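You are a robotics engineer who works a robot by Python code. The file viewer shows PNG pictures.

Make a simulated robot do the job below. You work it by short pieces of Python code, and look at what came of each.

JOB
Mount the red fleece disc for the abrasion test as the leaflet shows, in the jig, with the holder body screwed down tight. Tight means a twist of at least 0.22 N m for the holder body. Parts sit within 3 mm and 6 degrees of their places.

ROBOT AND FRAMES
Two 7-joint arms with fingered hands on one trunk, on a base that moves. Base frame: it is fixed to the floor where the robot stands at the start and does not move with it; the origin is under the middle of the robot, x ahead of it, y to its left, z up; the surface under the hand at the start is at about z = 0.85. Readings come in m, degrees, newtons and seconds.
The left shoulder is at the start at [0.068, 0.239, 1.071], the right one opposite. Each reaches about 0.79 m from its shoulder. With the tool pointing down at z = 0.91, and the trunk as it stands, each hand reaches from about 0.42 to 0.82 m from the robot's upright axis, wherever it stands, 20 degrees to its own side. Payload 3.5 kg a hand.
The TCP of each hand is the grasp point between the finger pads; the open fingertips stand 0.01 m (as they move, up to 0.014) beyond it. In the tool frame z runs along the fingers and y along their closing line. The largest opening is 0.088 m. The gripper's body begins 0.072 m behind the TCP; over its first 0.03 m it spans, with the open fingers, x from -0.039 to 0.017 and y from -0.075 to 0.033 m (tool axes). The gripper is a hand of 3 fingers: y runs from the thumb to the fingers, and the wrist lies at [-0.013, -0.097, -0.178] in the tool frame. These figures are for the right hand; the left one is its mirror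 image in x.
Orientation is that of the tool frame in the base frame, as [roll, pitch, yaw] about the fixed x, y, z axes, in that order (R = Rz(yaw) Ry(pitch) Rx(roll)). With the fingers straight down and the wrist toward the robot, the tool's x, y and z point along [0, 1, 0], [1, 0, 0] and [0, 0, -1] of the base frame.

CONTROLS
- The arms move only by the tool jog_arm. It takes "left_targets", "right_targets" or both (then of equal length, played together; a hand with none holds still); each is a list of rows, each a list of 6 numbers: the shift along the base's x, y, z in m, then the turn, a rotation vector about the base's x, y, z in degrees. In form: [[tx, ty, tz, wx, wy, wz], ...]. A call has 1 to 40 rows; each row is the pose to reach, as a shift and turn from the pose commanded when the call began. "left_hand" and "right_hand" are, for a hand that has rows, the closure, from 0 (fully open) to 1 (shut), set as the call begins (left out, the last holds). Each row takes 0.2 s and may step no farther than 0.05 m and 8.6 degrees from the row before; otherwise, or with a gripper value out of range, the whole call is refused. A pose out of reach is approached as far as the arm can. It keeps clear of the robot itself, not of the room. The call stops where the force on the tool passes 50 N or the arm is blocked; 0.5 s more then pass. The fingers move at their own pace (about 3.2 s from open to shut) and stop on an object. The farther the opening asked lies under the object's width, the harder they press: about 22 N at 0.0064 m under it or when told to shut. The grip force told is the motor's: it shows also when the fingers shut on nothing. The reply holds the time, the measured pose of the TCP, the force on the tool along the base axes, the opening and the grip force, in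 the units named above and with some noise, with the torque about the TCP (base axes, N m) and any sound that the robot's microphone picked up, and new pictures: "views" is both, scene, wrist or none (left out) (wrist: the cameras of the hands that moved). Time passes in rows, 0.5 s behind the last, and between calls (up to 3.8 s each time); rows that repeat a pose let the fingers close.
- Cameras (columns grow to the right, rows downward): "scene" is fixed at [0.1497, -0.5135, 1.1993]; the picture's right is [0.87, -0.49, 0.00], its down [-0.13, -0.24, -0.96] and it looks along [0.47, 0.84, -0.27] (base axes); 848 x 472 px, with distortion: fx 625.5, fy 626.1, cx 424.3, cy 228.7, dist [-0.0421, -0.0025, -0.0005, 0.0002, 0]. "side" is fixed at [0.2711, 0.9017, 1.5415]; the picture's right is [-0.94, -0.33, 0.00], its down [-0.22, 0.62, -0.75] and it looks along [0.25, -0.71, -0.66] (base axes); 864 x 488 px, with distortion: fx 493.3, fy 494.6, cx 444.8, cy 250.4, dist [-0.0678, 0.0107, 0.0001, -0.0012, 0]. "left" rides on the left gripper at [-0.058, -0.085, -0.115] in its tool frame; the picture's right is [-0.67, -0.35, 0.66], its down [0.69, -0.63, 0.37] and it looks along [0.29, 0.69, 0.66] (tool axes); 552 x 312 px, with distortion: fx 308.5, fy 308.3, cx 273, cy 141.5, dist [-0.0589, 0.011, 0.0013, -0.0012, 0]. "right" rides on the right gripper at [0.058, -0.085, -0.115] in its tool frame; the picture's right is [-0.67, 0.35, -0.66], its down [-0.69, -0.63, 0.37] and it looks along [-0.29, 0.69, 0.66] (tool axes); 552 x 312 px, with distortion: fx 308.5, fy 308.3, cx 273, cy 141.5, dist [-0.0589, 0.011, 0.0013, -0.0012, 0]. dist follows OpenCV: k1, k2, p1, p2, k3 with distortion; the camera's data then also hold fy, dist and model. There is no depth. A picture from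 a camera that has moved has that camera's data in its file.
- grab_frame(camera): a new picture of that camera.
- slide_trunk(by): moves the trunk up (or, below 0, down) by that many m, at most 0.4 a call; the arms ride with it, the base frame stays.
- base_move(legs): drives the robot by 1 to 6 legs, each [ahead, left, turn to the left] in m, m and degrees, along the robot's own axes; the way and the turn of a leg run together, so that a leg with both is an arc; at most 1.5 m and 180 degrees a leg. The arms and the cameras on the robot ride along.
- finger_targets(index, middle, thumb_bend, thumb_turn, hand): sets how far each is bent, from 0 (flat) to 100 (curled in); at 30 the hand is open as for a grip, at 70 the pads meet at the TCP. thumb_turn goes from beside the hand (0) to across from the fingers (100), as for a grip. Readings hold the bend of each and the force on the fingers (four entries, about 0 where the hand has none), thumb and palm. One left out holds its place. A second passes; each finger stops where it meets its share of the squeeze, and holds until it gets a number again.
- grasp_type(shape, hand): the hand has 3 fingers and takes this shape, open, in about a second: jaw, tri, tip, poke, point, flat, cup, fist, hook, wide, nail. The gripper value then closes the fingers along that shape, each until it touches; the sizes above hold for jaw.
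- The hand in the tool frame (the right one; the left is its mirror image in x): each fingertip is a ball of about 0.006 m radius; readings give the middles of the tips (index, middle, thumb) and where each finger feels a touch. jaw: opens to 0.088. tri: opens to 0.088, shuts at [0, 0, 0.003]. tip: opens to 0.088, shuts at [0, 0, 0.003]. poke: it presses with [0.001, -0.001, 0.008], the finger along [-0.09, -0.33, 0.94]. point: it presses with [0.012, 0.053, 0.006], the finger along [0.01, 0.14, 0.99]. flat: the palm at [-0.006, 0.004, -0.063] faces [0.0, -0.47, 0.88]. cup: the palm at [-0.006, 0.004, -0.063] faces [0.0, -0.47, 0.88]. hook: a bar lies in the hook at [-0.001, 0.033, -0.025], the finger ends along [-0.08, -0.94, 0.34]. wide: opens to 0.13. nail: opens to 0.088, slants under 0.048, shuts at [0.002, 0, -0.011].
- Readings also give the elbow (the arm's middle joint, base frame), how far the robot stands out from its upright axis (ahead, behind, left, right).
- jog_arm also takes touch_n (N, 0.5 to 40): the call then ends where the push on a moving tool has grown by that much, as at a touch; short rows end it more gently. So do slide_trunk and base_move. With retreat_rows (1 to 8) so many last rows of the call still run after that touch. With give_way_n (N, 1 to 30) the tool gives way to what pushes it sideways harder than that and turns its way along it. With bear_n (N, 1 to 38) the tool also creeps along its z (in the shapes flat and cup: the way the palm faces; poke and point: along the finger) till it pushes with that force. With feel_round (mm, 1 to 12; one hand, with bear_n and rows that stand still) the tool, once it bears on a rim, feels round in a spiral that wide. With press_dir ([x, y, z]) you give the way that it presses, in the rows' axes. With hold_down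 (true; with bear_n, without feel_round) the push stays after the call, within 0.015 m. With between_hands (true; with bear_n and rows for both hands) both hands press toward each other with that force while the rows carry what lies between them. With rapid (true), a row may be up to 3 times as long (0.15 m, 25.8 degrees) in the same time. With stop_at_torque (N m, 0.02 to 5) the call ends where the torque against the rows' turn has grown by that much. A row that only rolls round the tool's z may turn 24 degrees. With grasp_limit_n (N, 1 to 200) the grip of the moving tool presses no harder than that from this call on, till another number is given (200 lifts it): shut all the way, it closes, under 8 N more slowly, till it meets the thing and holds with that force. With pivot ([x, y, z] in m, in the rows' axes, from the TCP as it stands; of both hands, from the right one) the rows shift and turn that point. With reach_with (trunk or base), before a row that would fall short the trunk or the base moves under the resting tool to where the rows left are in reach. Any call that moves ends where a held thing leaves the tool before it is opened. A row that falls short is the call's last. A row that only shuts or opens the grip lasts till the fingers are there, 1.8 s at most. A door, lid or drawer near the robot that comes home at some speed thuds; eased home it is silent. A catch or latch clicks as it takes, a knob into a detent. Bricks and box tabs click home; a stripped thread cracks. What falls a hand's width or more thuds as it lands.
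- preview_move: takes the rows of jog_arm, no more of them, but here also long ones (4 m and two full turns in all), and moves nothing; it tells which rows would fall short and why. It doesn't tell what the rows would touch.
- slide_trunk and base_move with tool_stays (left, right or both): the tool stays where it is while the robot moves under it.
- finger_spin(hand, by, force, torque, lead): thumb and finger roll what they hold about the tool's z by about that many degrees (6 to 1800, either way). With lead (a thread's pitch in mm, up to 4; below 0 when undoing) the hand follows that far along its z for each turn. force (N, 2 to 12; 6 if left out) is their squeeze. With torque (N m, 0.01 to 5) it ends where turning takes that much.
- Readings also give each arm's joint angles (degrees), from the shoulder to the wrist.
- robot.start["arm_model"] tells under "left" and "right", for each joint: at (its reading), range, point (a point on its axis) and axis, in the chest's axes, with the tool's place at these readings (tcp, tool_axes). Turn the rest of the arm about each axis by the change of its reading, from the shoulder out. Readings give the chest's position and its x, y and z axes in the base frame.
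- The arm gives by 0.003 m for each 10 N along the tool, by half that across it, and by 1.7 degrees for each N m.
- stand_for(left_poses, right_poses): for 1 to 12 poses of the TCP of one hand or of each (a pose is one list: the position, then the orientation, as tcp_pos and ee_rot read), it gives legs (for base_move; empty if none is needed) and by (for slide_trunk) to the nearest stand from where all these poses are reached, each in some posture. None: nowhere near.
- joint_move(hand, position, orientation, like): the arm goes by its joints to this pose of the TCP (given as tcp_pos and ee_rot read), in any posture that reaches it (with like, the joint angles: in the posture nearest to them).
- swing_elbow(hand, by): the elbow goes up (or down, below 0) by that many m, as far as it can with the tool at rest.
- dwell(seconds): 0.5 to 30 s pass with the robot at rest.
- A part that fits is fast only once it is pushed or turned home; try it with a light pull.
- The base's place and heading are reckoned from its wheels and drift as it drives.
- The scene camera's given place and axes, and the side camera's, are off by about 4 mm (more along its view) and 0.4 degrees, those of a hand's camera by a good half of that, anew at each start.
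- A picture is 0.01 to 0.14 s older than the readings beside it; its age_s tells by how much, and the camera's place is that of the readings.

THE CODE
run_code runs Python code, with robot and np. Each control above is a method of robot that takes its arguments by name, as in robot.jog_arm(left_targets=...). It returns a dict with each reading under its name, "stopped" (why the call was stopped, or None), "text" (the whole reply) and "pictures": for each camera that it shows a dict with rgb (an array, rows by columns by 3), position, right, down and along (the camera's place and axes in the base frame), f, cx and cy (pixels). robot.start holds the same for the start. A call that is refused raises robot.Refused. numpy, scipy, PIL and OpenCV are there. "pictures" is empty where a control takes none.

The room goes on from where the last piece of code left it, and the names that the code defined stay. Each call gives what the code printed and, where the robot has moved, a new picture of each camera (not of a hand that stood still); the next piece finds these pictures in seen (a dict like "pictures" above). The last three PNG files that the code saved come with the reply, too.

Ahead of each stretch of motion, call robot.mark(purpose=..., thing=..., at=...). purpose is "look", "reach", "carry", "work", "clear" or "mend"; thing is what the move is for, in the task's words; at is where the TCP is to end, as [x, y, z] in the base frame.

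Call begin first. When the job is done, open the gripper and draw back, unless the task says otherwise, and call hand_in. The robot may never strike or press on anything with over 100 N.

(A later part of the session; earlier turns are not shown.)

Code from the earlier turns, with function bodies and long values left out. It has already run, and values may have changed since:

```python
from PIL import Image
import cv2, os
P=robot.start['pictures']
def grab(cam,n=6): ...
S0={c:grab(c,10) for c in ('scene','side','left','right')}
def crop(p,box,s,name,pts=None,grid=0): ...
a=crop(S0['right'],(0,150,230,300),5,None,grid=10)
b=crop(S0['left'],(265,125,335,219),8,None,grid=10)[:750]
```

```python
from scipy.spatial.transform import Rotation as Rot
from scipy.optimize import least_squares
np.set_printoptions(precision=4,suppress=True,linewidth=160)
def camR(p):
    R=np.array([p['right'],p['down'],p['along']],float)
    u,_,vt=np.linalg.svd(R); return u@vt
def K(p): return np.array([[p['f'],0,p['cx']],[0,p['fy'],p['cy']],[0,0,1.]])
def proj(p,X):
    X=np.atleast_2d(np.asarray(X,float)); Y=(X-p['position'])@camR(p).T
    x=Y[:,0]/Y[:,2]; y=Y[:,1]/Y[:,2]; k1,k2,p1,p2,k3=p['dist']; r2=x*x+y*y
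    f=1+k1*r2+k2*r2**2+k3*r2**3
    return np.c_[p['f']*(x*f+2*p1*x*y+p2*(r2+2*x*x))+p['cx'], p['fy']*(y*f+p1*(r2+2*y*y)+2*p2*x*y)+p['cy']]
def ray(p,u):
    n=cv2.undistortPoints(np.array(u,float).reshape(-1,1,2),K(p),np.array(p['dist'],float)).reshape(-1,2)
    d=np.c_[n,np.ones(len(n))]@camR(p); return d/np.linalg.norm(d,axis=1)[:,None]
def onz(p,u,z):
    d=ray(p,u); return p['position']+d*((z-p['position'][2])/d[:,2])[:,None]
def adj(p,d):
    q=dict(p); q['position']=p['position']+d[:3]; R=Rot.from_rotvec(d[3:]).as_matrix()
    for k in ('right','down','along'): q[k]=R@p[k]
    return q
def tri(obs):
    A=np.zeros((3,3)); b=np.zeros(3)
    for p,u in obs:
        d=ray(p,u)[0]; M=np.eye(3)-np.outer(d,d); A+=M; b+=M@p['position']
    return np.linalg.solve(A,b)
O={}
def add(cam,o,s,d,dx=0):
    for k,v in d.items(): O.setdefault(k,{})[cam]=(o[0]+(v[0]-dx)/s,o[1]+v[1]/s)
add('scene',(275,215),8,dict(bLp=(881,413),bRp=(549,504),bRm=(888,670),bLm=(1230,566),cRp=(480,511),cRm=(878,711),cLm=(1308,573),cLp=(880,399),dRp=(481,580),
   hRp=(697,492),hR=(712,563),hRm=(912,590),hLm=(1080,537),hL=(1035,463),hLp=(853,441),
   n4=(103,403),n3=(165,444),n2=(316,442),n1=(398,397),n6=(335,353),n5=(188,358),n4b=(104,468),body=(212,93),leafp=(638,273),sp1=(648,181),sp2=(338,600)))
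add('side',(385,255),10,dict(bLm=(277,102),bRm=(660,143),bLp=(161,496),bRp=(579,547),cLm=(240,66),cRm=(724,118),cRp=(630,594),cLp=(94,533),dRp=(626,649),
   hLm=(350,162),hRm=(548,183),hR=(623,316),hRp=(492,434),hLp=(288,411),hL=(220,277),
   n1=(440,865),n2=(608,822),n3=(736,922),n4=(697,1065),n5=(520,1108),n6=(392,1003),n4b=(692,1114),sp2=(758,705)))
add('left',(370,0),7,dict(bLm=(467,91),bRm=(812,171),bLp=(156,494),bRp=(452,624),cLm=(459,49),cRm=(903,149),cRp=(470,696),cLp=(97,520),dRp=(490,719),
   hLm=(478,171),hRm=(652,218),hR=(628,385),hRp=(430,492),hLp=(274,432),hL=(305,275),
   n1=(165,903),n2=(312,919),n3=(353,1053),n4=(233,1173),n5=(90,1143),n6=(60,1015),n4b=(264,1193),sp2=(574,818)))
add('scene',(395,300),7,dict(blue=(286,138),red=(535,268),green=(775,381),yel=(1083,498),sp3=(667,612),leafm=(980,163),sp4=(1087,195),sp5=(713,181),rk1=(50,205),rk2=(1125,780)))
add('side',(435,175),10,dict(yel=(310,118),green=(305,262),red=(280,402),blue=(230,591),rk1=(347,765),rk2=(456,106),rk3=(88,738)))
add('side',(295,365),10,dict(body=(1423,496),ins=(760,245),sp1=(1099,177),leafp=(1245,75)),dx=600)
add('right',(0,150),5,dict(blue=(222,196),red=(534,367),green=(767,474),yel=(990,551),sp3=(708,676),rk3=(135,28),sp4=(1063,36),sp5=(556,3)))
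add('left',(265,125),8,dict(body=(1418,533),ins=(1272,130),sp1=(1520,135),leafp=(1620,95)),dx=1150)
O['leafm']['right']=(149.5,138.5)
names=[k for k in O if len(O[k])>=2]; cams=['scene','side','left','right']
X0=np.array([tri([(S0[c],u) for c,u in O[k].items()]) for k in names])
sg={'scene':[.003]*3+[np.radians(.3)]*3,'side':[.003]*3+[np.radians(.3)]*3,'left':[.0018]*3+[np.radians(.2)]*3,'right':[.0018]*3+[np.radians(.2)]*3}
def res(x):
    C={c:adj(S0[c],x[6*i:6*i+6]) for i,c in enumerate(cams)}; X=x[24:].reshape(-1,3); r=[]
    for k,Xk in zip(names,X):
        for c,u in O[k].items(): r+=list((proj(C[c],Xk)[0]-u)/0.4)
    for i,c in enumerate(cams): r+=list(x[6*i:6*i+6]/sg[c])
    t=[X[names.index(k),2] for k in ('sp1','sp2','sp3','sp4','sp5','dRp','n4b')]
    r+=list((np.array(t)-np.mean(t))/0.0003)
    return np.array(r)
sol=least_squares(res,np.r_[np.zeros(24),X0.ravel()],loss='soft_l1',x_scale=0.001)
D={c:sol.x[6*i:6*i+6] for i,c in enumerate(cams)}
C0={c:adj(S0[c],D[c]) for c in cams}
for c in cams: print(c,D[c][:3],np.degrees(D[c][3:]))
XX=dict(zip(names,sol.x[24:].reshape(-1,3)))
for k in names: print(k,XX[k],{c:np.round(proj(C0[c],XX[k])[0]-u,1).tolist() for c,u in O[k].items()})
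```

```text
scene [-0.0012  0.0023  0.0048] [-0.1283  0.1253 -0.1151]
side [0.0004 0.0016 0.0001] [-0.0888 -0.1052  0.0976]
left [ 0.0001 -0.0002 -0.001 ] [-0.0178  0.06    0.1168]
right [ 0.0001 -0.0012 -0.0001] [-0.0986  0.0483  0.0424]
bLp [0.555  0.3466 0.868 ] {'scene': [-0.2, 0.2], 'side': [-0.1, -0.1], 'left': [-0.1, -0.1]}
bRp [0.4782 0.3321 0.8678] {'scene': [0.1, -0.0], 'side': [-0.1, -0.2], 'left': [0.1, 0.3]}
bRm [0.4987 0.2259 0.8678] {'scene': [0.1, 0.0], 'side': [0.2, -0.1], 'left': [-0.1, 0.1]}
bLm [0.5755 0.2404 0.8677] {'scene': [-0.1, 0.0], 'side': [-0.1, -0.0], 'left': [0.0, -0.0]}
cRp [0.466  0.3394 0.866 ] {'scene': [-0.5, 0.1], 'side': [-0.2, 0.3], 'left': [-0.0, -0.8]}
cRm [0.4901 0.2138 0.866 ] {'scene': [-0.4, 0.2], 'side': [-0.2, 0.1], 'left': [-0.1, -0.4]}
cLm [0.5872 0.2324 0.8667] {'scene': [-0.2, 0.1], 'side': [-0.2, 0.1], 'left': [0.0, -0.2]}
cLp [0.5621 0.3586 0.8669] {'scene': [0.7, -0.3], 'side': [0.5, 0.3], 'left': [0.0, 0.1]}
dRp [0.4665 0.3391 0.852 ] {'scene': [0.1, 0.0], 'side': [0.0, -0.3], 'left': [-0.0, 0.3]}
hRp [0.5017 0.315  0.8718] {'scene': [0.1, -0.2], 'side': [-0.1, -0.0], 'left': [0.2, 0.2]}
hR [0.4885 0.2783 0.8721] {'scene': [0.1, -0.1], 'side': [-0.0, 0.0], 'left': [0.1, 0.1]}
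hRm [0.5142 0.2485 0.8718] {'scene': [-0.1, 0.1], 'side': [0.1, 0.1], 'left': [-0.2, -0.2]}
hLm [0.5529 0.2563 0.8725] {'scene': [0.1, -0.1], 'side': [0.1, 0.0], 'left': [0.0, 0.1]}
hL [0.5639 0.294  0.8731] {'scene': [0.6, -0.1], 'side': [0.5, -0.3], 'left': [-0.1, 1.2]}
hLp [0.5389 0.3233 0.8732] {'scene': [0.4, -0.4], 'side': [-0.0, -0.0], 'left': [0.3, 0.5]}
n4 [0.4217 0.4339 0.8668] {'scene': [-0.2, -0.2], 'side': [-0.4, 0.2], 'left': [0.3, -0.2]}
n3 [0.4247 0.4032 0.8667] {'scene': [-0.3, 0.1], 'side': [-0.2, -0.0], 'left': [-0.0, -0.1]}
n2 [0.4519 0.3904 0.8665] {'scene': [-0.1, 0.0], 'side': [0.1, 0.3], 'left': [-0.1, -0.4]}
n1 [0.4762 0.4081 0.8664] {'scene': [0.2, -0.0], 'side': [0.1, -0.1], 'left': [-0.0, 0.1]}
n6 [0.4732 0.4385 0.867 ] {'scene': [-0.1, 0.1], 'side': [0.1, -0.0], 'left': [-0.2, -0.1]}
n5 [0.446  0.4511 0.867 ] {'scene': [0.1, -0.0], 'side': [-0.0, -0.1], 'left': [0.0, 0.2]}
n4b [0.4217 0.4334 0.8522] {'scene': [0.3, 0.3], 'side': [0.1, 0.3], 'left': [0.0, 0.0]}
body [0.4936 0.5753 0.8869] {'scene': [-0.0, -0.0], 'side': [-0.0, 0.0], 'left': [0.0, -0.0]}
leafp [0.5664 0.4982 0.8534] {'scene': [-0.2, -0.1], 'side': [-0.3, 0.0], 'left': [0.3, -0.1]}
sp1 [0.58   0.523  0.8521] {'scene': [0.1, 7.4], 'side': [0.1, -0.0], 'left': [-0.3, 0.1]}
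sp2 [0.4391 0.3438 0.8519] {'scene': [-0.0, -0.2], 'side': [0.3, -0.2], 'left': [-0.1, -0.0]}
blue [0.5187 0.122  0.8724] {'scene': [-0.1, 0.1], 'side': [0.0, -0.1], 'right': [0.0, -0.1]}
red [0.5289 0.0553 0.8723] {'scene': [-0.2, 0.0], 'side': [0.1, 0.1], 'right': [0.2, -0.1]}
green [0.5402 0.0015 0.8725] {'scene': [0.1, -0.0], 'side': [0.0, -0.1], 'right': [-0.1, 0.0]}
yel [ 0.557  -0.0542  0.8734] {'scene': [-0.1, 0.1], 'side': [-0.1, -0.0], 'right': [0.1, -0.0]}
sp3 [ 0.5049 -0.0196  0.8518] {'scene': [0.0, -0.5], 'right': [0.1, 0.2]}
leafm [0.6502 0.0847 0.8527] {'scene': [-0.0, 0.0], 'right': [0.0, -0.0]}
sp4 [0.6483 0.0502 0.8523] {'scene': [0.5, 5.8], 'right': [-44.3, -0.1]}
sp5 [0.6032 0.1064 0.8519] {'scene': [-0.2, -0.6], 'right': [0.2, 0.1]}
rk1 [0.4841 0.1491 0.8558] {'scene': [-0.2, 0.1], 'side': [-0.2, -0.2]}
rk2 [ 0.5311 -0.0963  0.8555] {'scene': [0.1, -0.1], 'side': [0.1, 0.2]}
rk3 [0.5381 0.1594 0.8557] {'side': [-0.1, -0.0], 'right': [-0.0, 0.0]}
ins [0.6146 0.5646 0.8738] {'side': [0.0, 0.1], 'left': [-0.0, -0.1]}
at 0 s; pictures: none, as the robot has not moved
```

```python
del O['sp1']['scene']; O['sp4']['right']=(1119/5,150+195/5)
X0=np.array([tri([(S0[c],u) for c,u in O[k].items()]) for k in names])
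sol=least_squares(res,np.r_[np.zeros(24),X0.ravel()],loss='soft_l1',x_scale=0.001)
XX=dict(zip(names,sol.x[24:].reshape(-1,3)))
C0={c:adj(S0[c],sol.x[6*i:6*i+6]) for i,c in enumerate(cams)}
k='sp4';print(k,XX[k],{c:np.round(proj(C0[c],XX[k])[0]-u,1).tolist() for c,u in O[k].items()})
O['sp4']['right']=tuple(proj(C0['right'],onz(C0['scene'],O['sp4']['scene'],0.852))[0]); print(O['sp4'])
names.remove('sp4')
def res(x):
    C={c:adj(S0[c],x[6*i:6*i+6]) for i,c in enumerate(cams)}; X=x[24:].reshape(-1,3); r=[]
    for k,Xk in zip(names,X):
        for c,u in O[k].items(): r+=list((proj(C[c],Xk)[0]-u)/0.3)
    for i,c in enumerate(cams): r+=list(x[6*i:6*i+6]/sg[c])
    t=[X[names.index(k),2] for k in ('sp1','sp2','sp3','sp5','dRp','n4b')]
    r+=list((np.array(t)-np.mean(t))/0.0003)
    return np.array(r)
X0=np.array([XX[k] for k in names])
sol=least_squares(res,np.r_[np.zeros(24),X0.ravel()],loss='soft_l1',x_scale=0.001)
D={c:sol.x[6*i:6*i+6] for i,c in enumerate(cams)}
C0={c:adj(S0[c],D[c]) for c in cams}
for c in cams: print(c,D[c][:3],np.degrees(D[c][3:]))
XX=dict(zip(names,sol.x[24:].reshape(-1,3)))
for k in names: print(k,XX[k])
def ortho(p,c,z,half=0.045,pxm=10000):
    n=int(2*half*pxm); g=(np.arange(n)-n/2)/pxm
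    # image up = +x, image left = +y
    Y,X=np.meshgrid(c[1]-g,c[0]-g)
    u=proj(p,np.c_[X.ravel(),Y.ravel(),np.full(X.size,z)]).reshape(n,n,2).astype(np.float32)
    im=cv2.remap(np.clip(p['rgb'],0,255).astype(np.uint8),u[...,0],u[...,1],cv2.INTER_CUBIC)
    return im
def rings(im,rs,pxm=10000):
    n=im.shape[0]
    for r in rs:
        for a in np.radians(np.arange(0,360,6)):
            cv2.circle(im,(int(n/2+r*pxm*np.cos(a)),int(n/2+r*pxm*np.sin(a))),1,(0,255,0),-1)
    cv2.drawMarker(im,(n//2,n//2),(0,255,0),0,8)
    return im
nut=np.mean([XX['n%d'%i] for i in range(1,7)],0); jig=np.mean([XX[k] for k in ('bLp','bRp','bRm','bLm')],0)
print(nut,jig,[ (round(np.degrees(np.arctan2(*(XX['n%d'%i]-nut)[1::-1]))%60,1),round(np.linalg.norm(XX['n%d'%i]-nut),4)) for i in range(1,7)])
r1=np.hstack([rings(ortho(C0[c],nut,nut[2]),[.02,.026]) for c in ('scene','side','left')]+[]) 
r2=np.hstack([rings(ortho(C0[c],jig,XX['hR'][2]),[.027,.034]) for c in ('scene','side','left')])
Image.fromarray(np.vstack([r1,r2])).resize((1800,1200)).save('a.png')
r1=np.hstack([rings(ortho(C0[c],XX['red'],XX['red'][2],.03),[.019]) for c in ('scene','side','right')])
r2=np.hstack([rings(ortho(C0[c],XX['yel'],XX['yel'][2],.03),[.019]) for c in ('scene','side','right')])
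Image.fromarray(np.vstack([r1,r2])).save('b.png')
```

```text
sp4 [0.6194 0.0164 0.8528] {'scene': [0.4, 21.5], 'right': [-48.7, -0.1]}
{'scene': (550.2857142857142, 327.85714285714283), 'right': (np.float64(164.56885986899917), np.float64(143.49204806270996))}
scene [-0.0009  0.0024  0.0015] [-0.0493 -0.1921 -0.0374]
side [ 0.0002  0.0022 -0.0004] [-0.1434 -0.1803  0.0762]
left [ 0.0001 -0.0003 -0.0008] [-0.0295  0.0104  0.1312]
right [ 0.0001 -0.0013  0.0004] [-0.1222 -0.0068 -0.017 ]
bLp [0.5554 0.3465 0.8686]
bRp [0.4787 0.332  0.868 ]
bRm [0.4991 0.2256 0.8681]
bLm [0.5758 0.2403 0.8683]
cRp [0.4665 0.3392 0.8662]
cRm [0.4905 0.2136 0.8663]
cLm [0.5875 0.2323 0.8674]
cLp [0.5624 0.3585 0.8675]
dRp [0.467 0.339 0.852]
hRp [0.5021 0.3148 0.8721]
hR [0.4889 0.2781 0.8724]
hRm [0.5146 0.2483 0.8722]
hLm [0.5533 0.2562 0.873 ]
hL [0.5641 0.294  0.8737]
hLp [0.5392 0.3232 0.8736]
n4 [0.4223 0.4338 0.8667]
n3 [0.4252 0.403  0.8667]
n2 [0.4523 0.3902 0.8666]
n1 [0.4767 0.4079 0.8667]
n6 [0.4737 0.4384 0.8673]
n5 [0.4464 0.451  0.8671]
n4b [0.4222 0.4332 0.8522]
body [0.4939 0.5753 0.8873]
leafp [0.5667 0.4982 0.8542]
sp1 [0.5807 0.5227 0.8519]
sp2 [0.4397 0.3436 0.8518]
blue [0.5192 0.1217 0.8728]
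red [0.5292 0.055  0.8728]
green [0.5405 0.0012 0.873 ]
yel [ 0.5572 -0.0545  0.874 ]
sp3 [ 0.5054 -0.0199  0.8518]
leafm [0.6501 0.0843 0.854 ]
sp5 [0.6038 0.1062 0.8519]
rk1 [0.4846 0.1488 0.8561]
rk2 [ 0.5313 -0.0965  0.8562]
rk3 [0.5386 0.159  0.8561]
ins [0.615  0.5645 0.8742]
[0.4494 0.4207 0.8669] [0.5273 0.2861 0.8683] [(np.float64(34.9), np.float64(0.0301)), (np.float64(35.5), np.float64(0.0307)), (np.float64(36.1), np.float64(0.03)), (np.float64(34.3), np.float64(0.0301)), (np.float64(35.6), np.float64(0.0304)), (np.float64(36.1), np.float64(0.03))]
at 0 s; pictures: a.png, b.png
```

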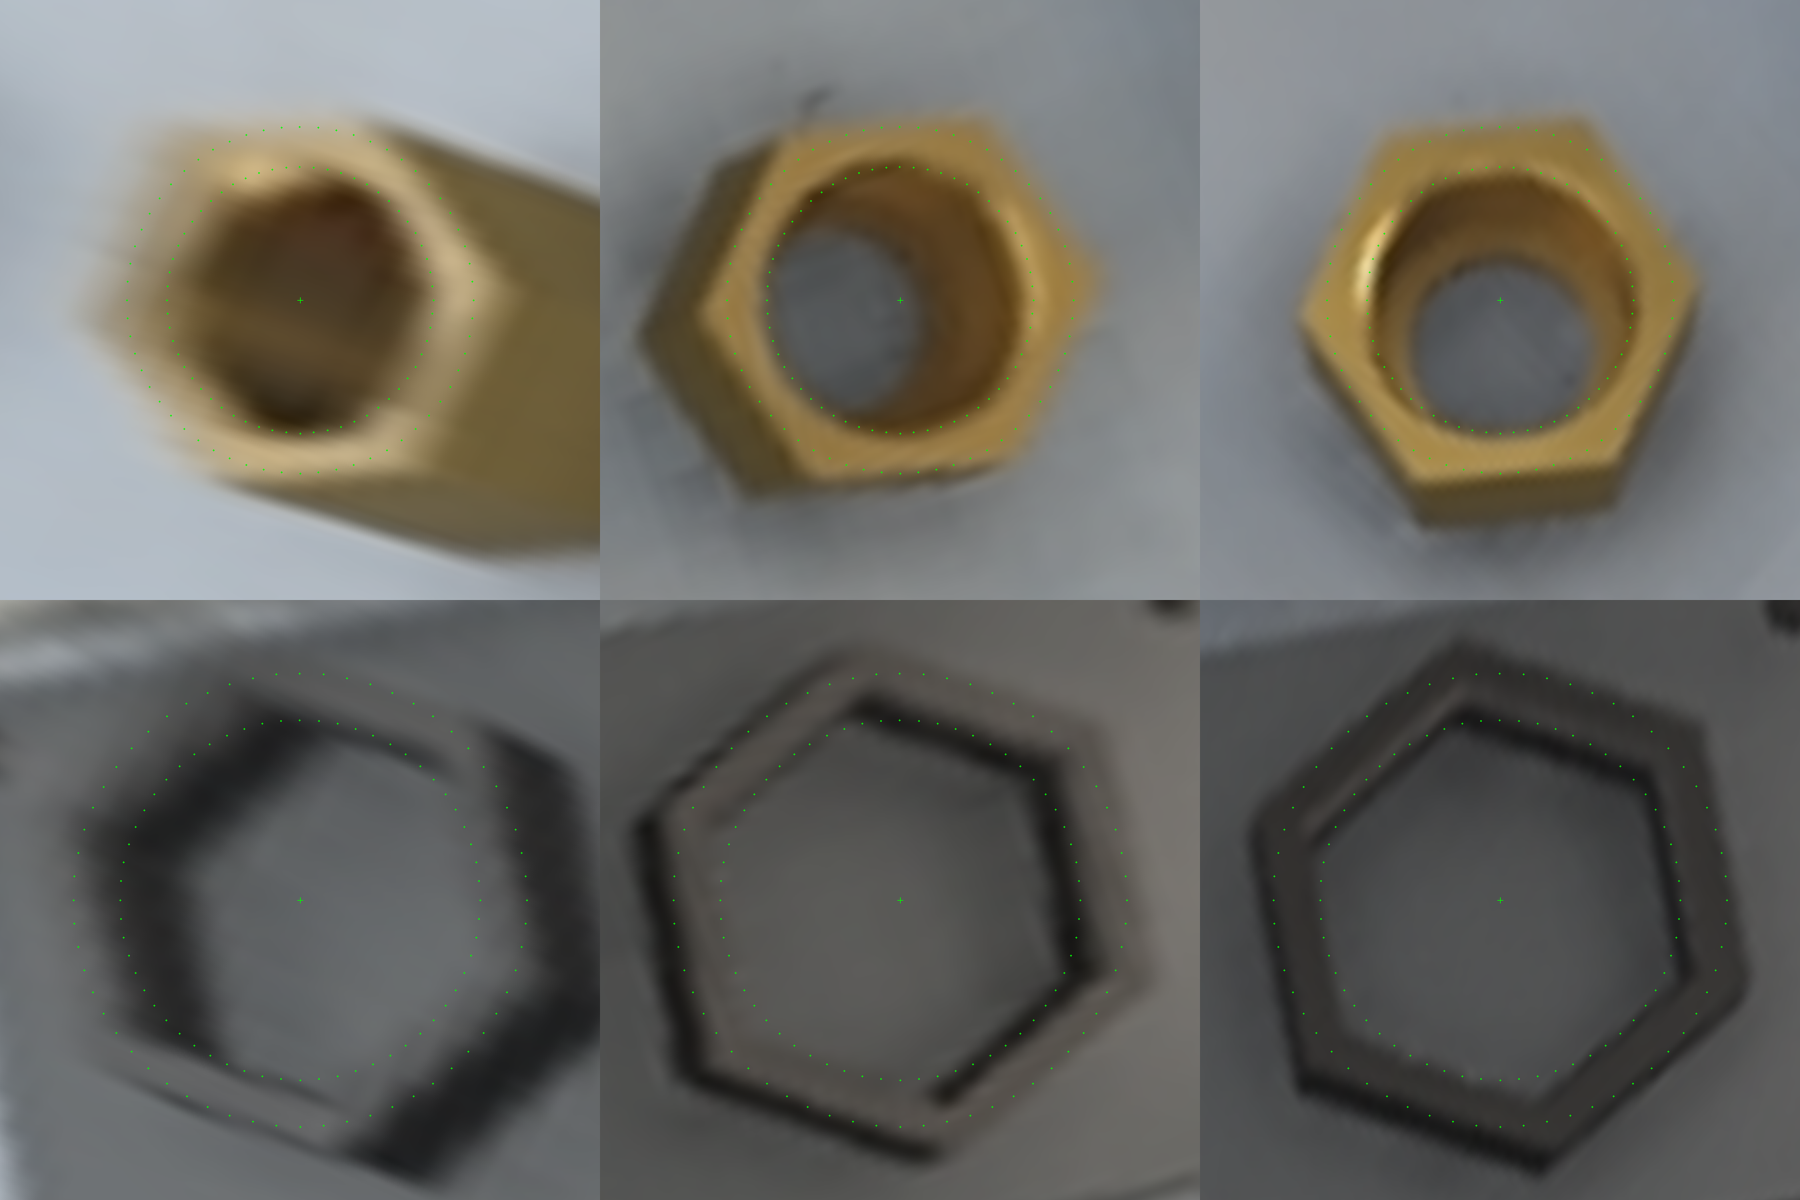

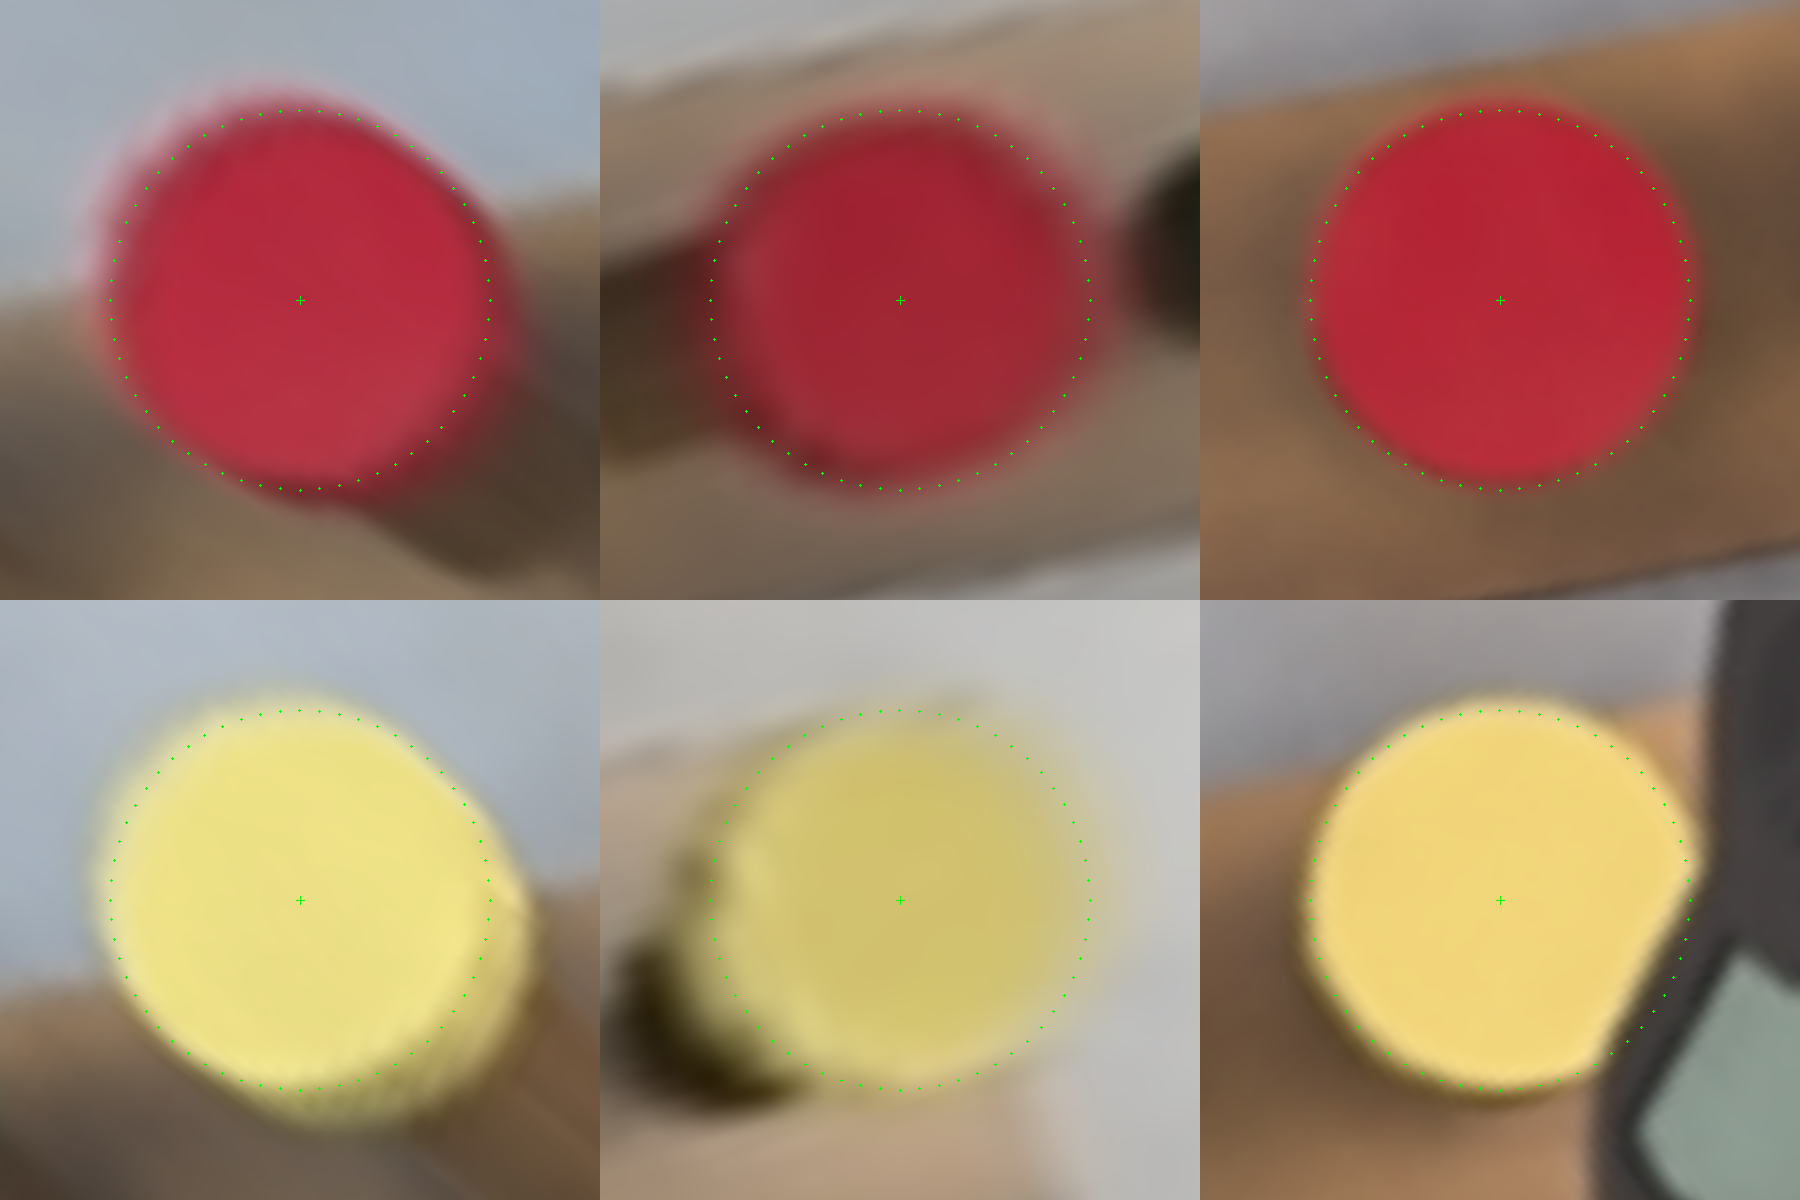

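```python
for i in range(4):
    r=robot.grab_frame(camera='left'); print({k:v for k,v in r.items() if k!='pictures'}, r['pictures']['left']['position'])
def circ(c,r,z,n=60):
    a=np.linspace(0,2*np.pi,n,endpoint=False); return np.c_[c[0]+r*np.cos(a),c[1]+r*np.sin(a),np.full(n,z)]
b=XX['body']; ins=XX['ins']
mb=np.vstack([circ(b,.0105,.887),circ(b,.023,.880),circ(b,.023,.862),circ(b,.019,.852)])
mi=np.vstack([circ(ins,.0035,.874,20),circ(ins,.005,.855,20),circ(ins,.0175,.855),circ(ins,.0175,.852)])
def look(p,c,half,s,pts=None):
    u=proj(p,c)[0].round().astype(int)
    return crop(p,(u[0]-half,u[1]-half,u[0]+half,u[1]+half),s,None,None if pts is None else proj(p,pts),grid=10)
r1=np.hstack([look(C0[c],b-[0,0,.015],25,12,mb) for c in ('scene','side','left')])
r2=np.hstack([look(C0[c],ins-[0,0,.015],25,12,mi) for c in ('scene','side','left')])
Image.fromarray(np.vstack([r1,r2])).save('a.png')
print(tri([(C0['scene'],(615.5,115.3)),(C0['side'],(329,108))]))
a=crop(S0['left'],(200,90,380,312),4,None,grid=10); b2=crop(S0['right'],(160,90,340,312),4,None,grid=10)
Image.fromarray(np.hstack([a,b2])).save('b.png')
```

```text
{'stopped': None, 'text': 'taken', 'taken': ''} [0.2236 0.4121 1.2609]
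{'stopped': None, 'text': 'taken', 'taken': ''} [0.2236 0.4121 1.2609]
{'stopped': None, 'text': 'taken', 'taken': ''} [0.2236 0.4121 1.2609]
{'stopped': None, 'text': 'taken', 'taken': ''} [0.2236 0.4121 1.2609]
[0.7958 0.1143 1.1171]
at 0 s; pictures: a.png, b.png
```

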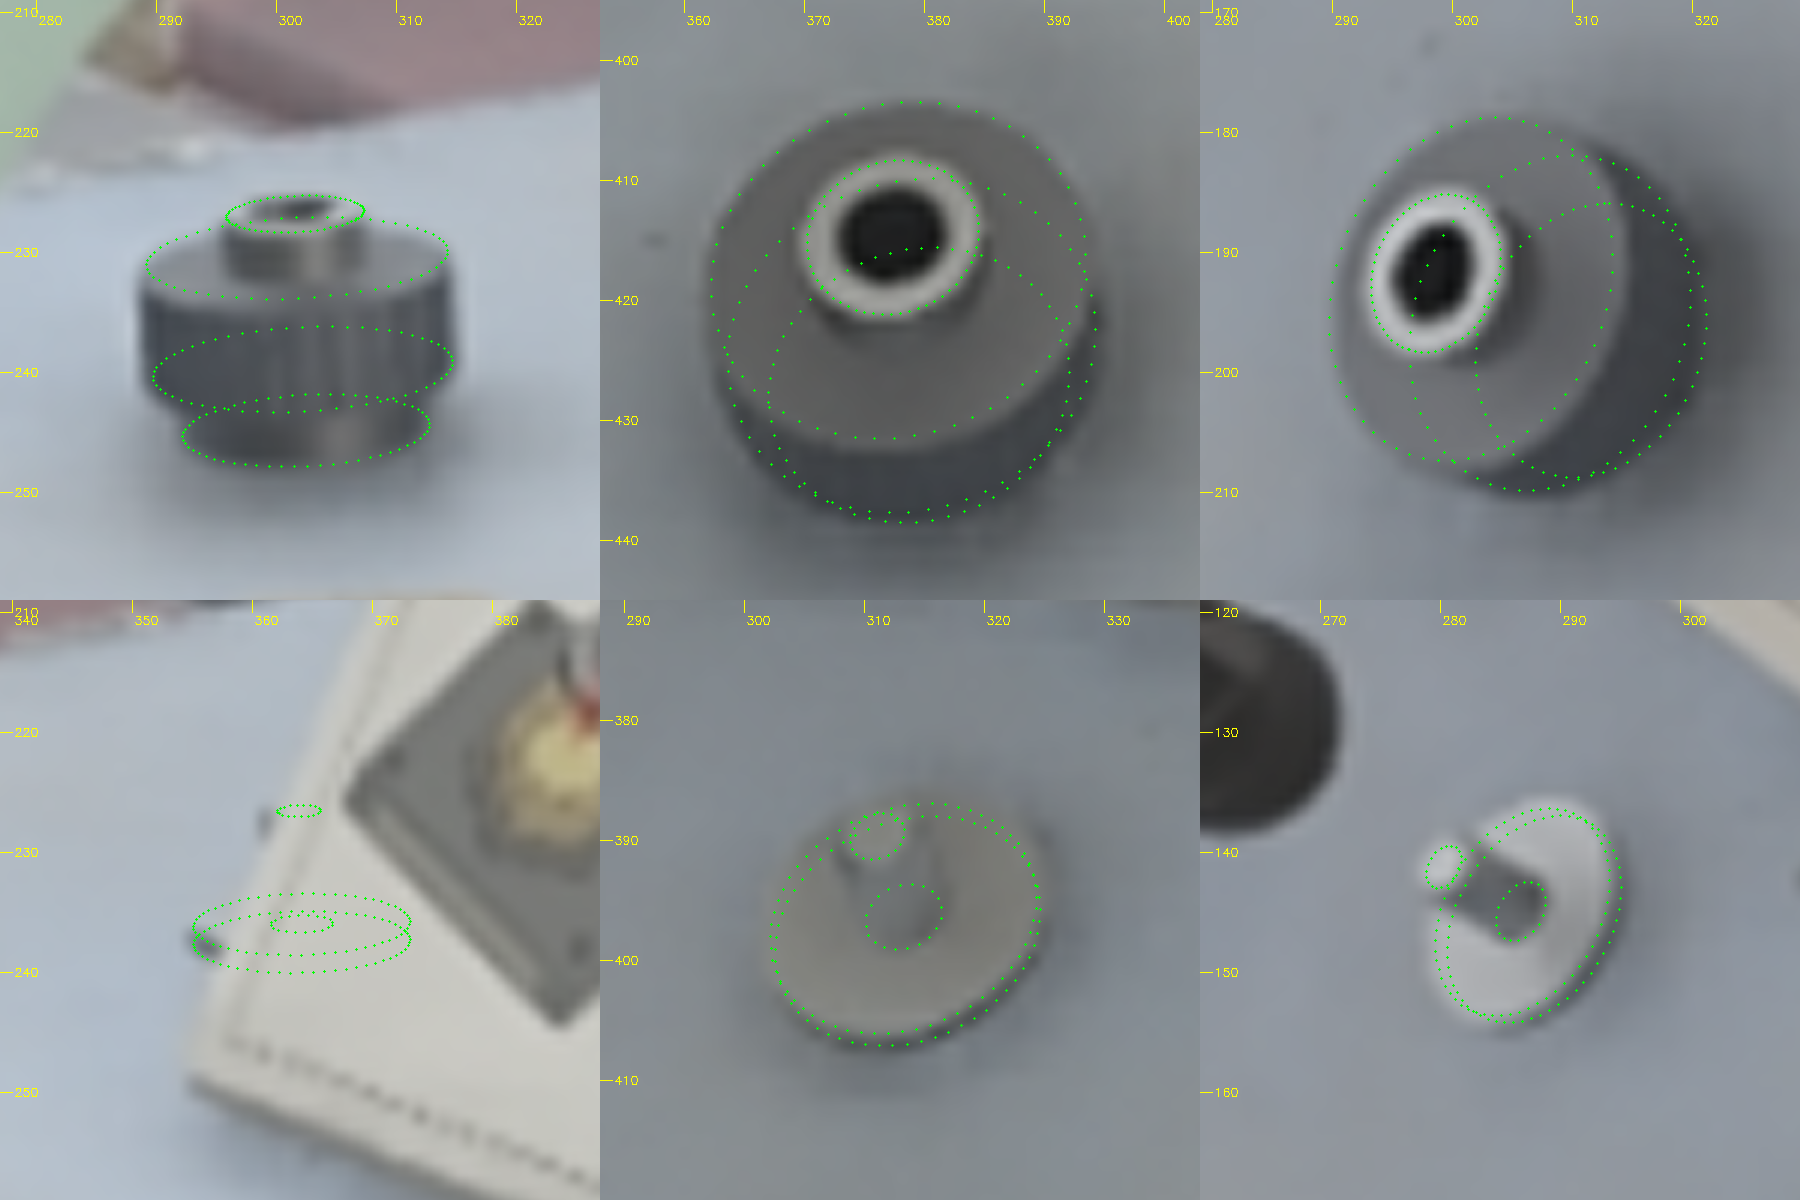

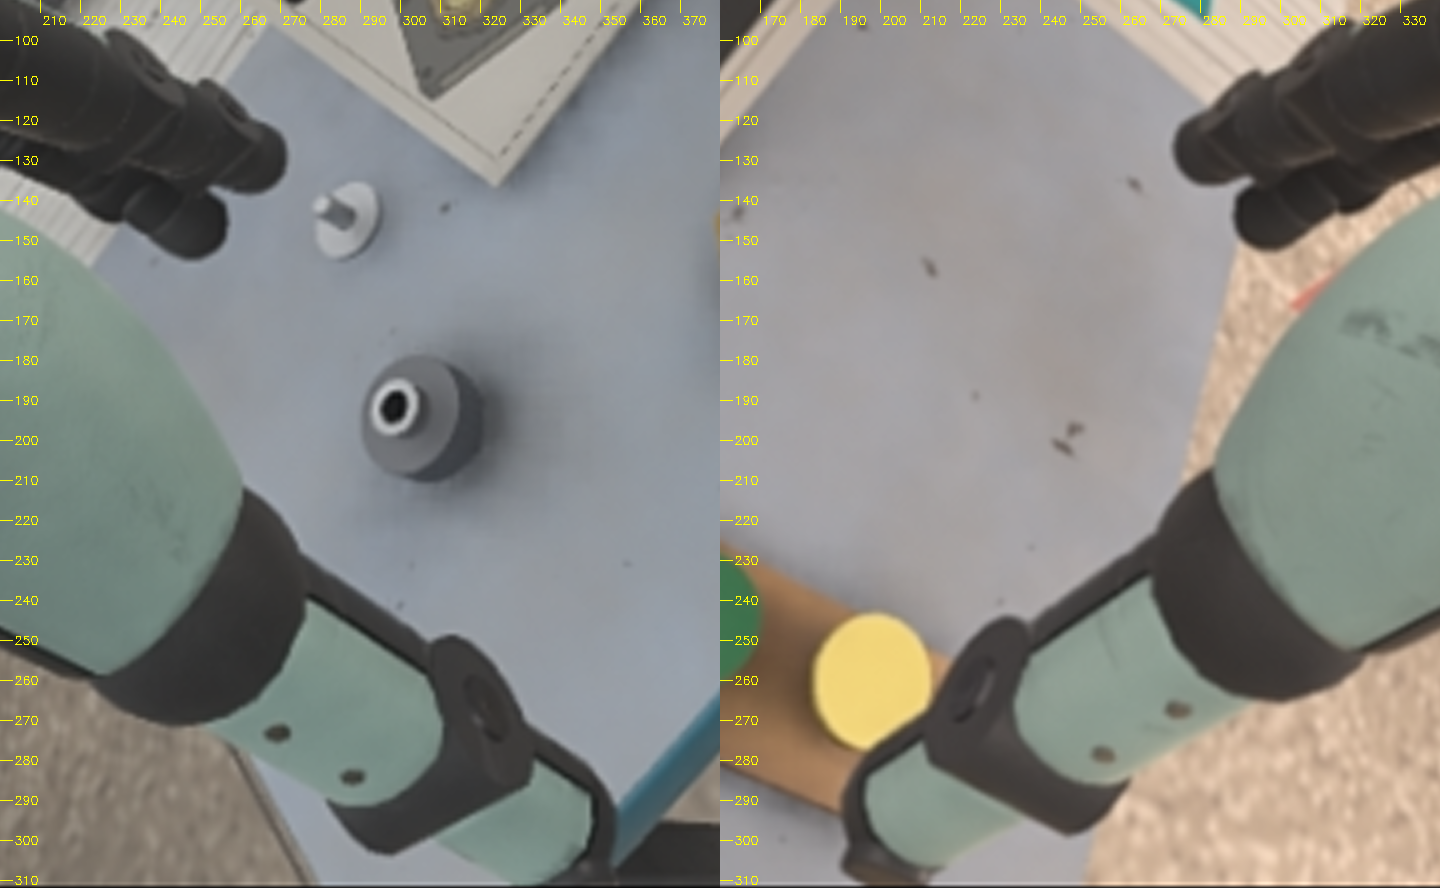

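```python
last=dict(robot.start)
def Rm(e): return Rot.from_euler('xyz',e,degrees=True)
def Rdown(ydir): return Rm([180,0,90+ydir])
def pose(h): return np.array(last[h+'_tcp_pos'],float),Rm(last[h+'_ee_rot'])
CMD={h:pose(h) for h in ('left','right')}
def path(h,wps,v=0.035,w=7.0,start=None,blend=0.03,ease=True):
    """wps: list of (pos,Rot). smooth rows from the commanded pose"""
    p0,R0=start or CMD[h]
    Q=[np.zeros(6)]+[np.r_[np.array(p)-p0,(R*R0.inv()).as_rotvec(degrees=True)] for p,R in wps]
    pts=[Q[0]]
    for i in range(1,len(Q)):
        if i<len(Q)-1 and blend>0:
            la=np.linalg.norm((Q[i]-Q[i-1])[:3]); lb=np.linalg.norm((Q[i+1]-Q[i])[:3])
            A=Q[i]+(Q[i-1]-Q[i])*min(.5,blend/max(la,1e-6)); B=Q[i]+(Q[i+1]-Q[i])*min(.5,blend/max(lb,1e-6))
            for t in np.linspace(0,1,12): pts.append((1-t)**2*A+2*t*(1-t)*Q[i]+t*t*B)
        else: pts.append(Q[i])
    pts=np.array(pts); d=np.diff(pts,axis=0)
    s=np.r_[0,np.cumsum(np.maximum(np.linalg.norm(d[:,:3],axis=1)/v,np.linalg.norm(d[:,3:],axis=1)/w)+1e-9)]
    n=int(np.ceil(s[-1]))
    wts=np.r_[.5,np.ones(max(n-1,0)),.55,.25] if ease else np.ones(n)
    t=np.cumsum(wts)/wts.sum()*s[-1]
    return np.array([np.interp(t,s,pts[:,j]) for j in range(6)]).T.round(5).tolist()
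def show(r,h):
    print('t',r.get('time'),'stopped',r['stopped'])
    for k in ('tcp_pos','ee_rot','wrist_force','wrist_torque','width','finger_force','bend','finger forces','fingertips','joint angles','elbow'): print('  ',k,r.get(h+'_'+k))
    ex=[l for l in r['text'].split('\n') if not l.startswith(('left_','right_','time','trunk travel','robot x','stands out','chest axes'))]
    print('  ',ex)
def go(h,wps,grip=None,v=0.035,w=7.0,blend=0.03,ease=True,hold=0,**kw):
    rows=path(h,wps,v,w,blend=blend,ease=ease); rows+= [rows[-1]]*hold
    a={h+'_targets':rows}
    if grip is not None: a[h+'_hand']=grip
    r=robot.jog_arm(**a,**kw); last.update(r)
    CMD[h]=(np.array(wps[-1][0],float),wps[-1][1]) if not r['stopped'] and not any(k in kw for k in('bear_n','give_way_n')) else pose(h)
    show(r,h); return r
def prev(h,wps,start=None):
    p0,R0=start or CMD[h]
    rows=[np.r_[np.array(p)-p0,(R*R0.inv()).as_rotvec(degrees=True)].tolist() for p,R in wps]
    r=robot.preview_move(**{h+'_targets':rows}); print(r['text']); return r
def at(c,z): return np.array([c[0],c[1],z])
prev('left',[(at(nut,.92),Rdown(5.4)),(at(nut,.866),Rdown(5.4)),(at(nut,.92),Rdown(5.4)),(at(jig,.92),Rdown(-19.2)),(at(jig,.88),Rdown(-19.2)),(at(ins,.95),Rdown(0)),(at(ins,.87),Rdown(0)),(at(jig,.89),Rdown(0)),(at(b,.87),Rdown(20)),(at(jig,.9),Rdown(50)),(at(jig,.9),Rdown(-70))])
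prev('right',[(at(XX['red'],.92),Rdown(11)),(at(XX['red'],.874),Rdown(11)),(at(jig,.92),Rdown(30)),(at(jig,.885),Rdown(30)),(at(jig,.885),Rdown(11)),(at(XX['yel'],.874),Rdown(11))])
```

```text
every row is in reach
left fingertips at the last pose, as now bent (base frame): [[0.538, 0.238, 0.9], [0.552, 0.242, 0.899], [0.509, 0.333, 0.901]]
right hand would fall short: row 3, 4, 5, 6 (row 3: the arm would meet the robot's body; short by 0.043 m and 4.0 degrees; another posture of the arm reaches the last pose; with reach_with the robot looks for a place from which the rows are in reach)
right fingertips at the last pose, as now bent (base frame): [[0.603, -0.04, 0.875], [0.607, -0.054, 0.874], [0.507, -0.064, 0.876]]
at 0 s; pictures: scene, side
```

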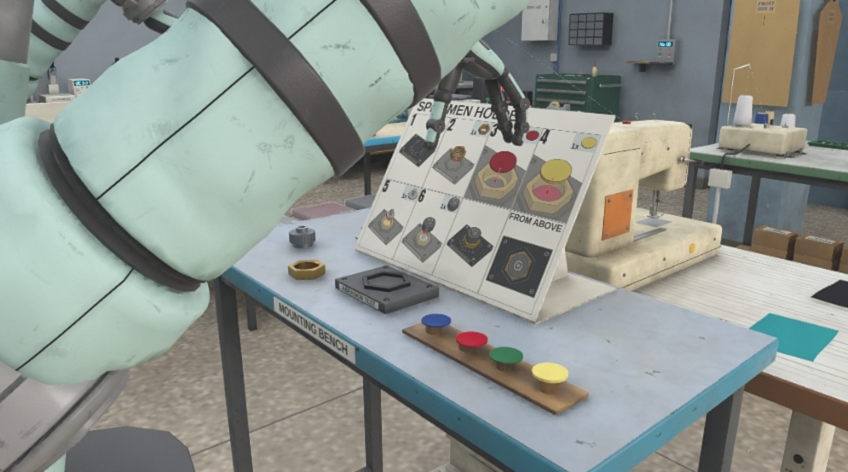

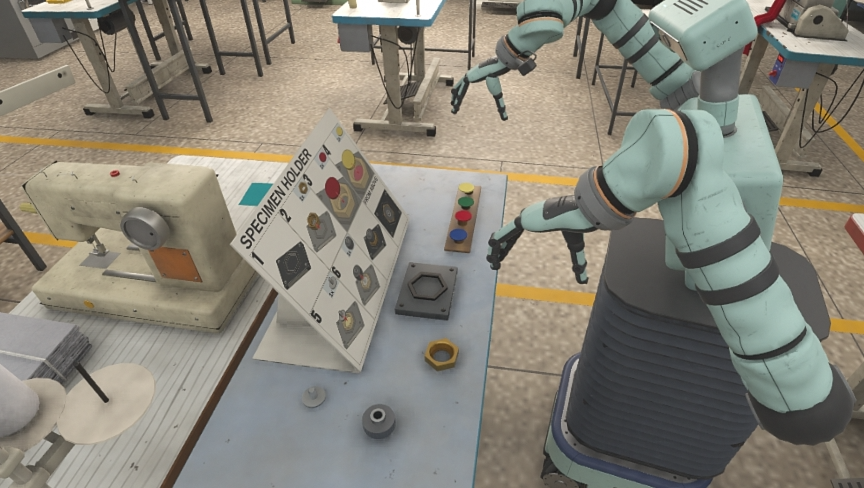

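```python
for y0,y1 in ((11,50),(11,70),(11,90),(30,60)):
    print('right',y0,y1)
    prev('right',[(at(XX['red'],.92),Rdown(y0)),(at(XX['red'],.874),Rdown(y0)),(at(XX['red'],.91),Rdown(y0)),(at(jig,.91),Rdown(y1)),(at(jig,.885),Rdown(y1)),(at(jig,.92),Rdown(y1)),(at(XX['yel'],.91),Rdown(y0)),(at(XX['yel'],.874),Rdown(y0))])
for y0,y1 in ((11,0),(-10,-10),(-20,-20),(-40,-20),(-60,-20)):
    print('left',y0,y1)
    prev('left',[(at(nut,.92),Rdown(5.4)),(at(jig,.92),Rdown(-19.2)),(at(XX['red'],.92),Rdown(y0)),(at(XX['red'],.874),Rdown(y0)),(at(jig,.91),Rdown(y1)),(at(XX['yel'],.91),Rdown(y0)),(at(XX['yel'],.874),Rdown(y0))])
```

```text
right 11 50
right hand would fall short: row 4, 5, 6 (row 4: the arm would meet the robot's body; short by 0.02 m and 3.0 degrees; another posture of the arm reaches the last pose; with reach_with the robot looks for a place from which the rows are in reach)
right fingertips at the last pose, as now bent (base frame): [[0.603, -0.04, 0.875], [0.607, -0.054, 0.874], [0.507, -0.064, 0.876]]
right 11 70
right hand would fall short: row 4, 5, 6, 7 (row 4: joint 7 at its end (1 is at the shoulder); short by 0.047 m and 12.0 degrees; another posture of the arm reaches the last pose; with reach_with the robot looks for a place from which the rows are in reach)
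right fingertips at the last pose, as now bent (base frame): [[0.603, -0.04, 0.875], [0.607, -0.054, 0.874], [0.507, -0.064, 0.876]]
right 11 90
right hand would fall short: row 4, 5, 6, 7 (row 4: joint 7 at its end (1 is at the shoulder); short by 0.085 m and 29.0 degrees; another posture of the arm reaches the last pose; with reach_with the robot looks for a place from which the rows are in reach)
right fingertips at the last pose, as now bent (base frame): [[0.603, -0.04, 0.875], [0.607, -0.054, 0.874], [0.507, -0.064, 0.876]]
right 30 60
right hand would fall short: row 4, 5, 6 (row 4: joint 7 at its end (1 is at the shoulder); short by 0.028 m and 4.0 degrees; another posture of the arm reaches the last pose; with reach_with the robot looks for a place from which the rows are in reach)
right fingertips at the last pose, as now bent (base frame): [[0.596, -0.026, 0.875], [0.604, -0.037, 0.874], [0.513, -0.08, 0.876]]
left 11 0
left hand would fall short: row 3, 4, 6, 7 (row 3: the arm would meet the other arm; short by 0.011 m and 2.0 degrees; another posture of the arm reaches the last pose; with reach_with the robot looks for a place from which the rows are in reach)
left fingertips at the last pose, as now bent (base frame): [[0.605, -0.05, 0.874], [0.603, -0.036, 0.873], [0.507, -0.064, 0.875]]
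left -10 -10
left hand would fall short: row 6, 7 (row 6: the arm would meet the other arm; short by 0.11 m and 0.0 degrees; another posture of the arm reaches the last pose; with reach_with the robot looks for a place from which the rows are in reach)
left fingertips at the last pose, as now bent (base frame): [[0.603, -0.068, 0.874], [0.607, -0.054, 0.873], [0.507, -0.046, 0.875]]
left -20 -20
left hand would fall short: row 6, 7 (row 6: the arm would meet the other arm; short by 0.09 m and 0.0 degrees; another posture of the arm reaches the last pose; with reach_with the robot looks for a place from which the rows are in reach)
left fingertips at the last pose, as now bent (base frame): [[0.6, -0.076, 0.874], [0.606, -0.063, 0.873], [0.509, -0.038, 0.875]]
left -40 -20
left hand would fall short: row 6, 7 (row 6: the arm would meet the other arm; short by 0.061 m and 4.0 degrees; another posture of the arm reaches the last pose; with reach_with the robot looks for a place from which the rows are in reach)
left fingertips at the last pose, as now bent (base frame): [[0.59, -0.09, 0.874], [0.6, -0.08, 0.873], [0.517, -0.023, 0.875]]
left -60 -20
left hand would fall short: row 6 (row 6: the arm would meet the other arm; short by 0.021 m and 2.0 degrees; another posture of the arm reaches the last pose; with reach_with the robot looks for a place from which the rows are in reach)
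left fingertips at the last pose, as now bent (base frame): [[0.576, -0.1, 0.874], [0.589, -0.093, 0.873], [0.531, -0.011, 0.875]]
at 0 s; pictures: scene, side
```

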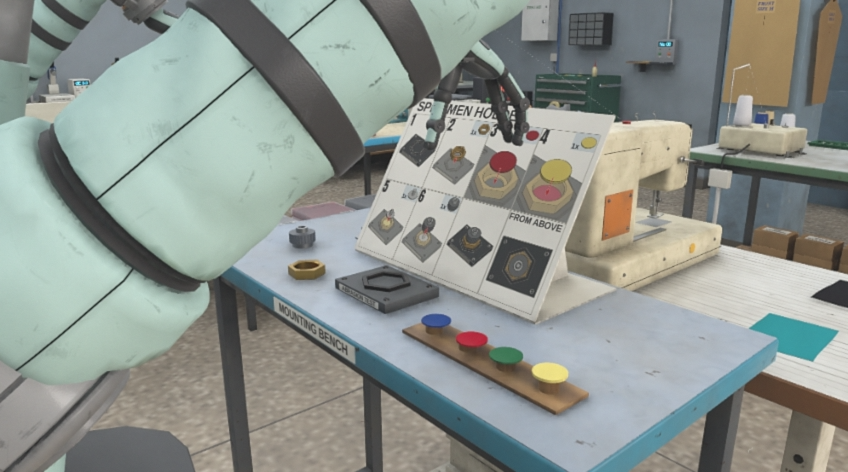

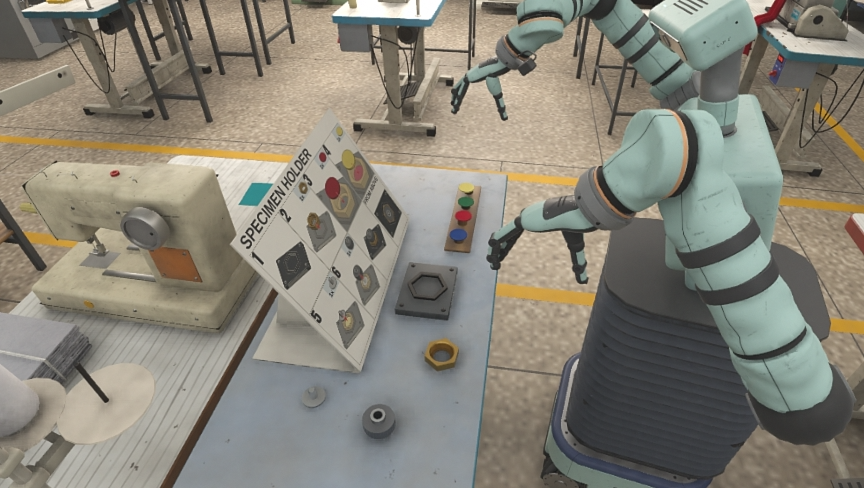

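```python
def prev2(wl,wr):
    f=lambda h,wps:[np.r_[np.array(p)-CMD[h][0],(R*CMD[h][1].inv()).as_rotvec(degrees=True)].tolist() for p,R in wps]
    r=robot.preview_move(left_targets=f('left',wl),right_targets=f('right',wr)); print(r['text'].split('\n')[0]); return r
for rp in ([.51,-.10,1.11],[.51,-.17,1.11],[.51,-.24,1.11],[.56,-.2,1.17]):
  for y0,y1 in ((11,0),(-10,-10),(-20,-20)):
    print(rp,y0,y1)
    wl=[(at(nut,.92),Rdown(5.4)),(at(jig,.92),Rdown(-19.2)),(at(XX['red'],.92),Rdown(y0)),(at(XX['red'],.874),Rdown(y0)),(at(jig,.91),Rdown(y1)),(at(XX['yel'],.91),Rdown(y0)),(at(XX['yel'],.874),Rdown(y0)),(at(jig,.91),Rdown(y1))]
    r=prev2(wl,[(rp,Rdown(0))]*len(wl))
print(r.keys())
print(robot.stand_for(right_poses=[[*at(jig,.885),180,0,120],[*at(XX['yel'],.874),180,0,100]])['text'])
```

```text
[0.51, -0.1, 1.11] 11 0
left hand would fall short: row 6 (row 6: the arm would meet the other arm; short by 0.012 m and 0.0 degrees; another posture of the arm reaches the last pose; with reach_with the robot looks for a place from which the rows are in reach)
[0.51, -0.1, 1.11] -10 -10
every row is in reach
[0.51, -0.1, 1.11] -20 -20
every row is in reach
[0.51, -0.17, 1.11] 11 0
every row is in reach
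[0.51, -0.17, 1.11] -10 -10
every row is in reach
[0.51, -0.17, 1.11] -20 -20
every row is in reach
[0.51, -0.24, 1.11] 11 0
every row is in reach
[0.51, -0.24, 1.11] -10 -10
every row is in reach
[0.51, -0.24, 1.11] -20 -20
every row is in reach
[0.56, -0.2, 1.17] 11 0
every row is in reach
[0.56, -0.2, 1.17] -10 -10
every row is in reach
[0.56, -0.2, 1.17] -20 -20
every row is in reach
dict_keys(['stopped', 'text', 'every row is in reach', 'left fingertips at the last pose, as now bent (base frame)', 'right fingertips at the last pose, as now bent (base frame)', 'pictures'])
legs: [[0.075, 0.075, 0.0]]
by: 0.0
at 0 s; pictures: scene, side
```

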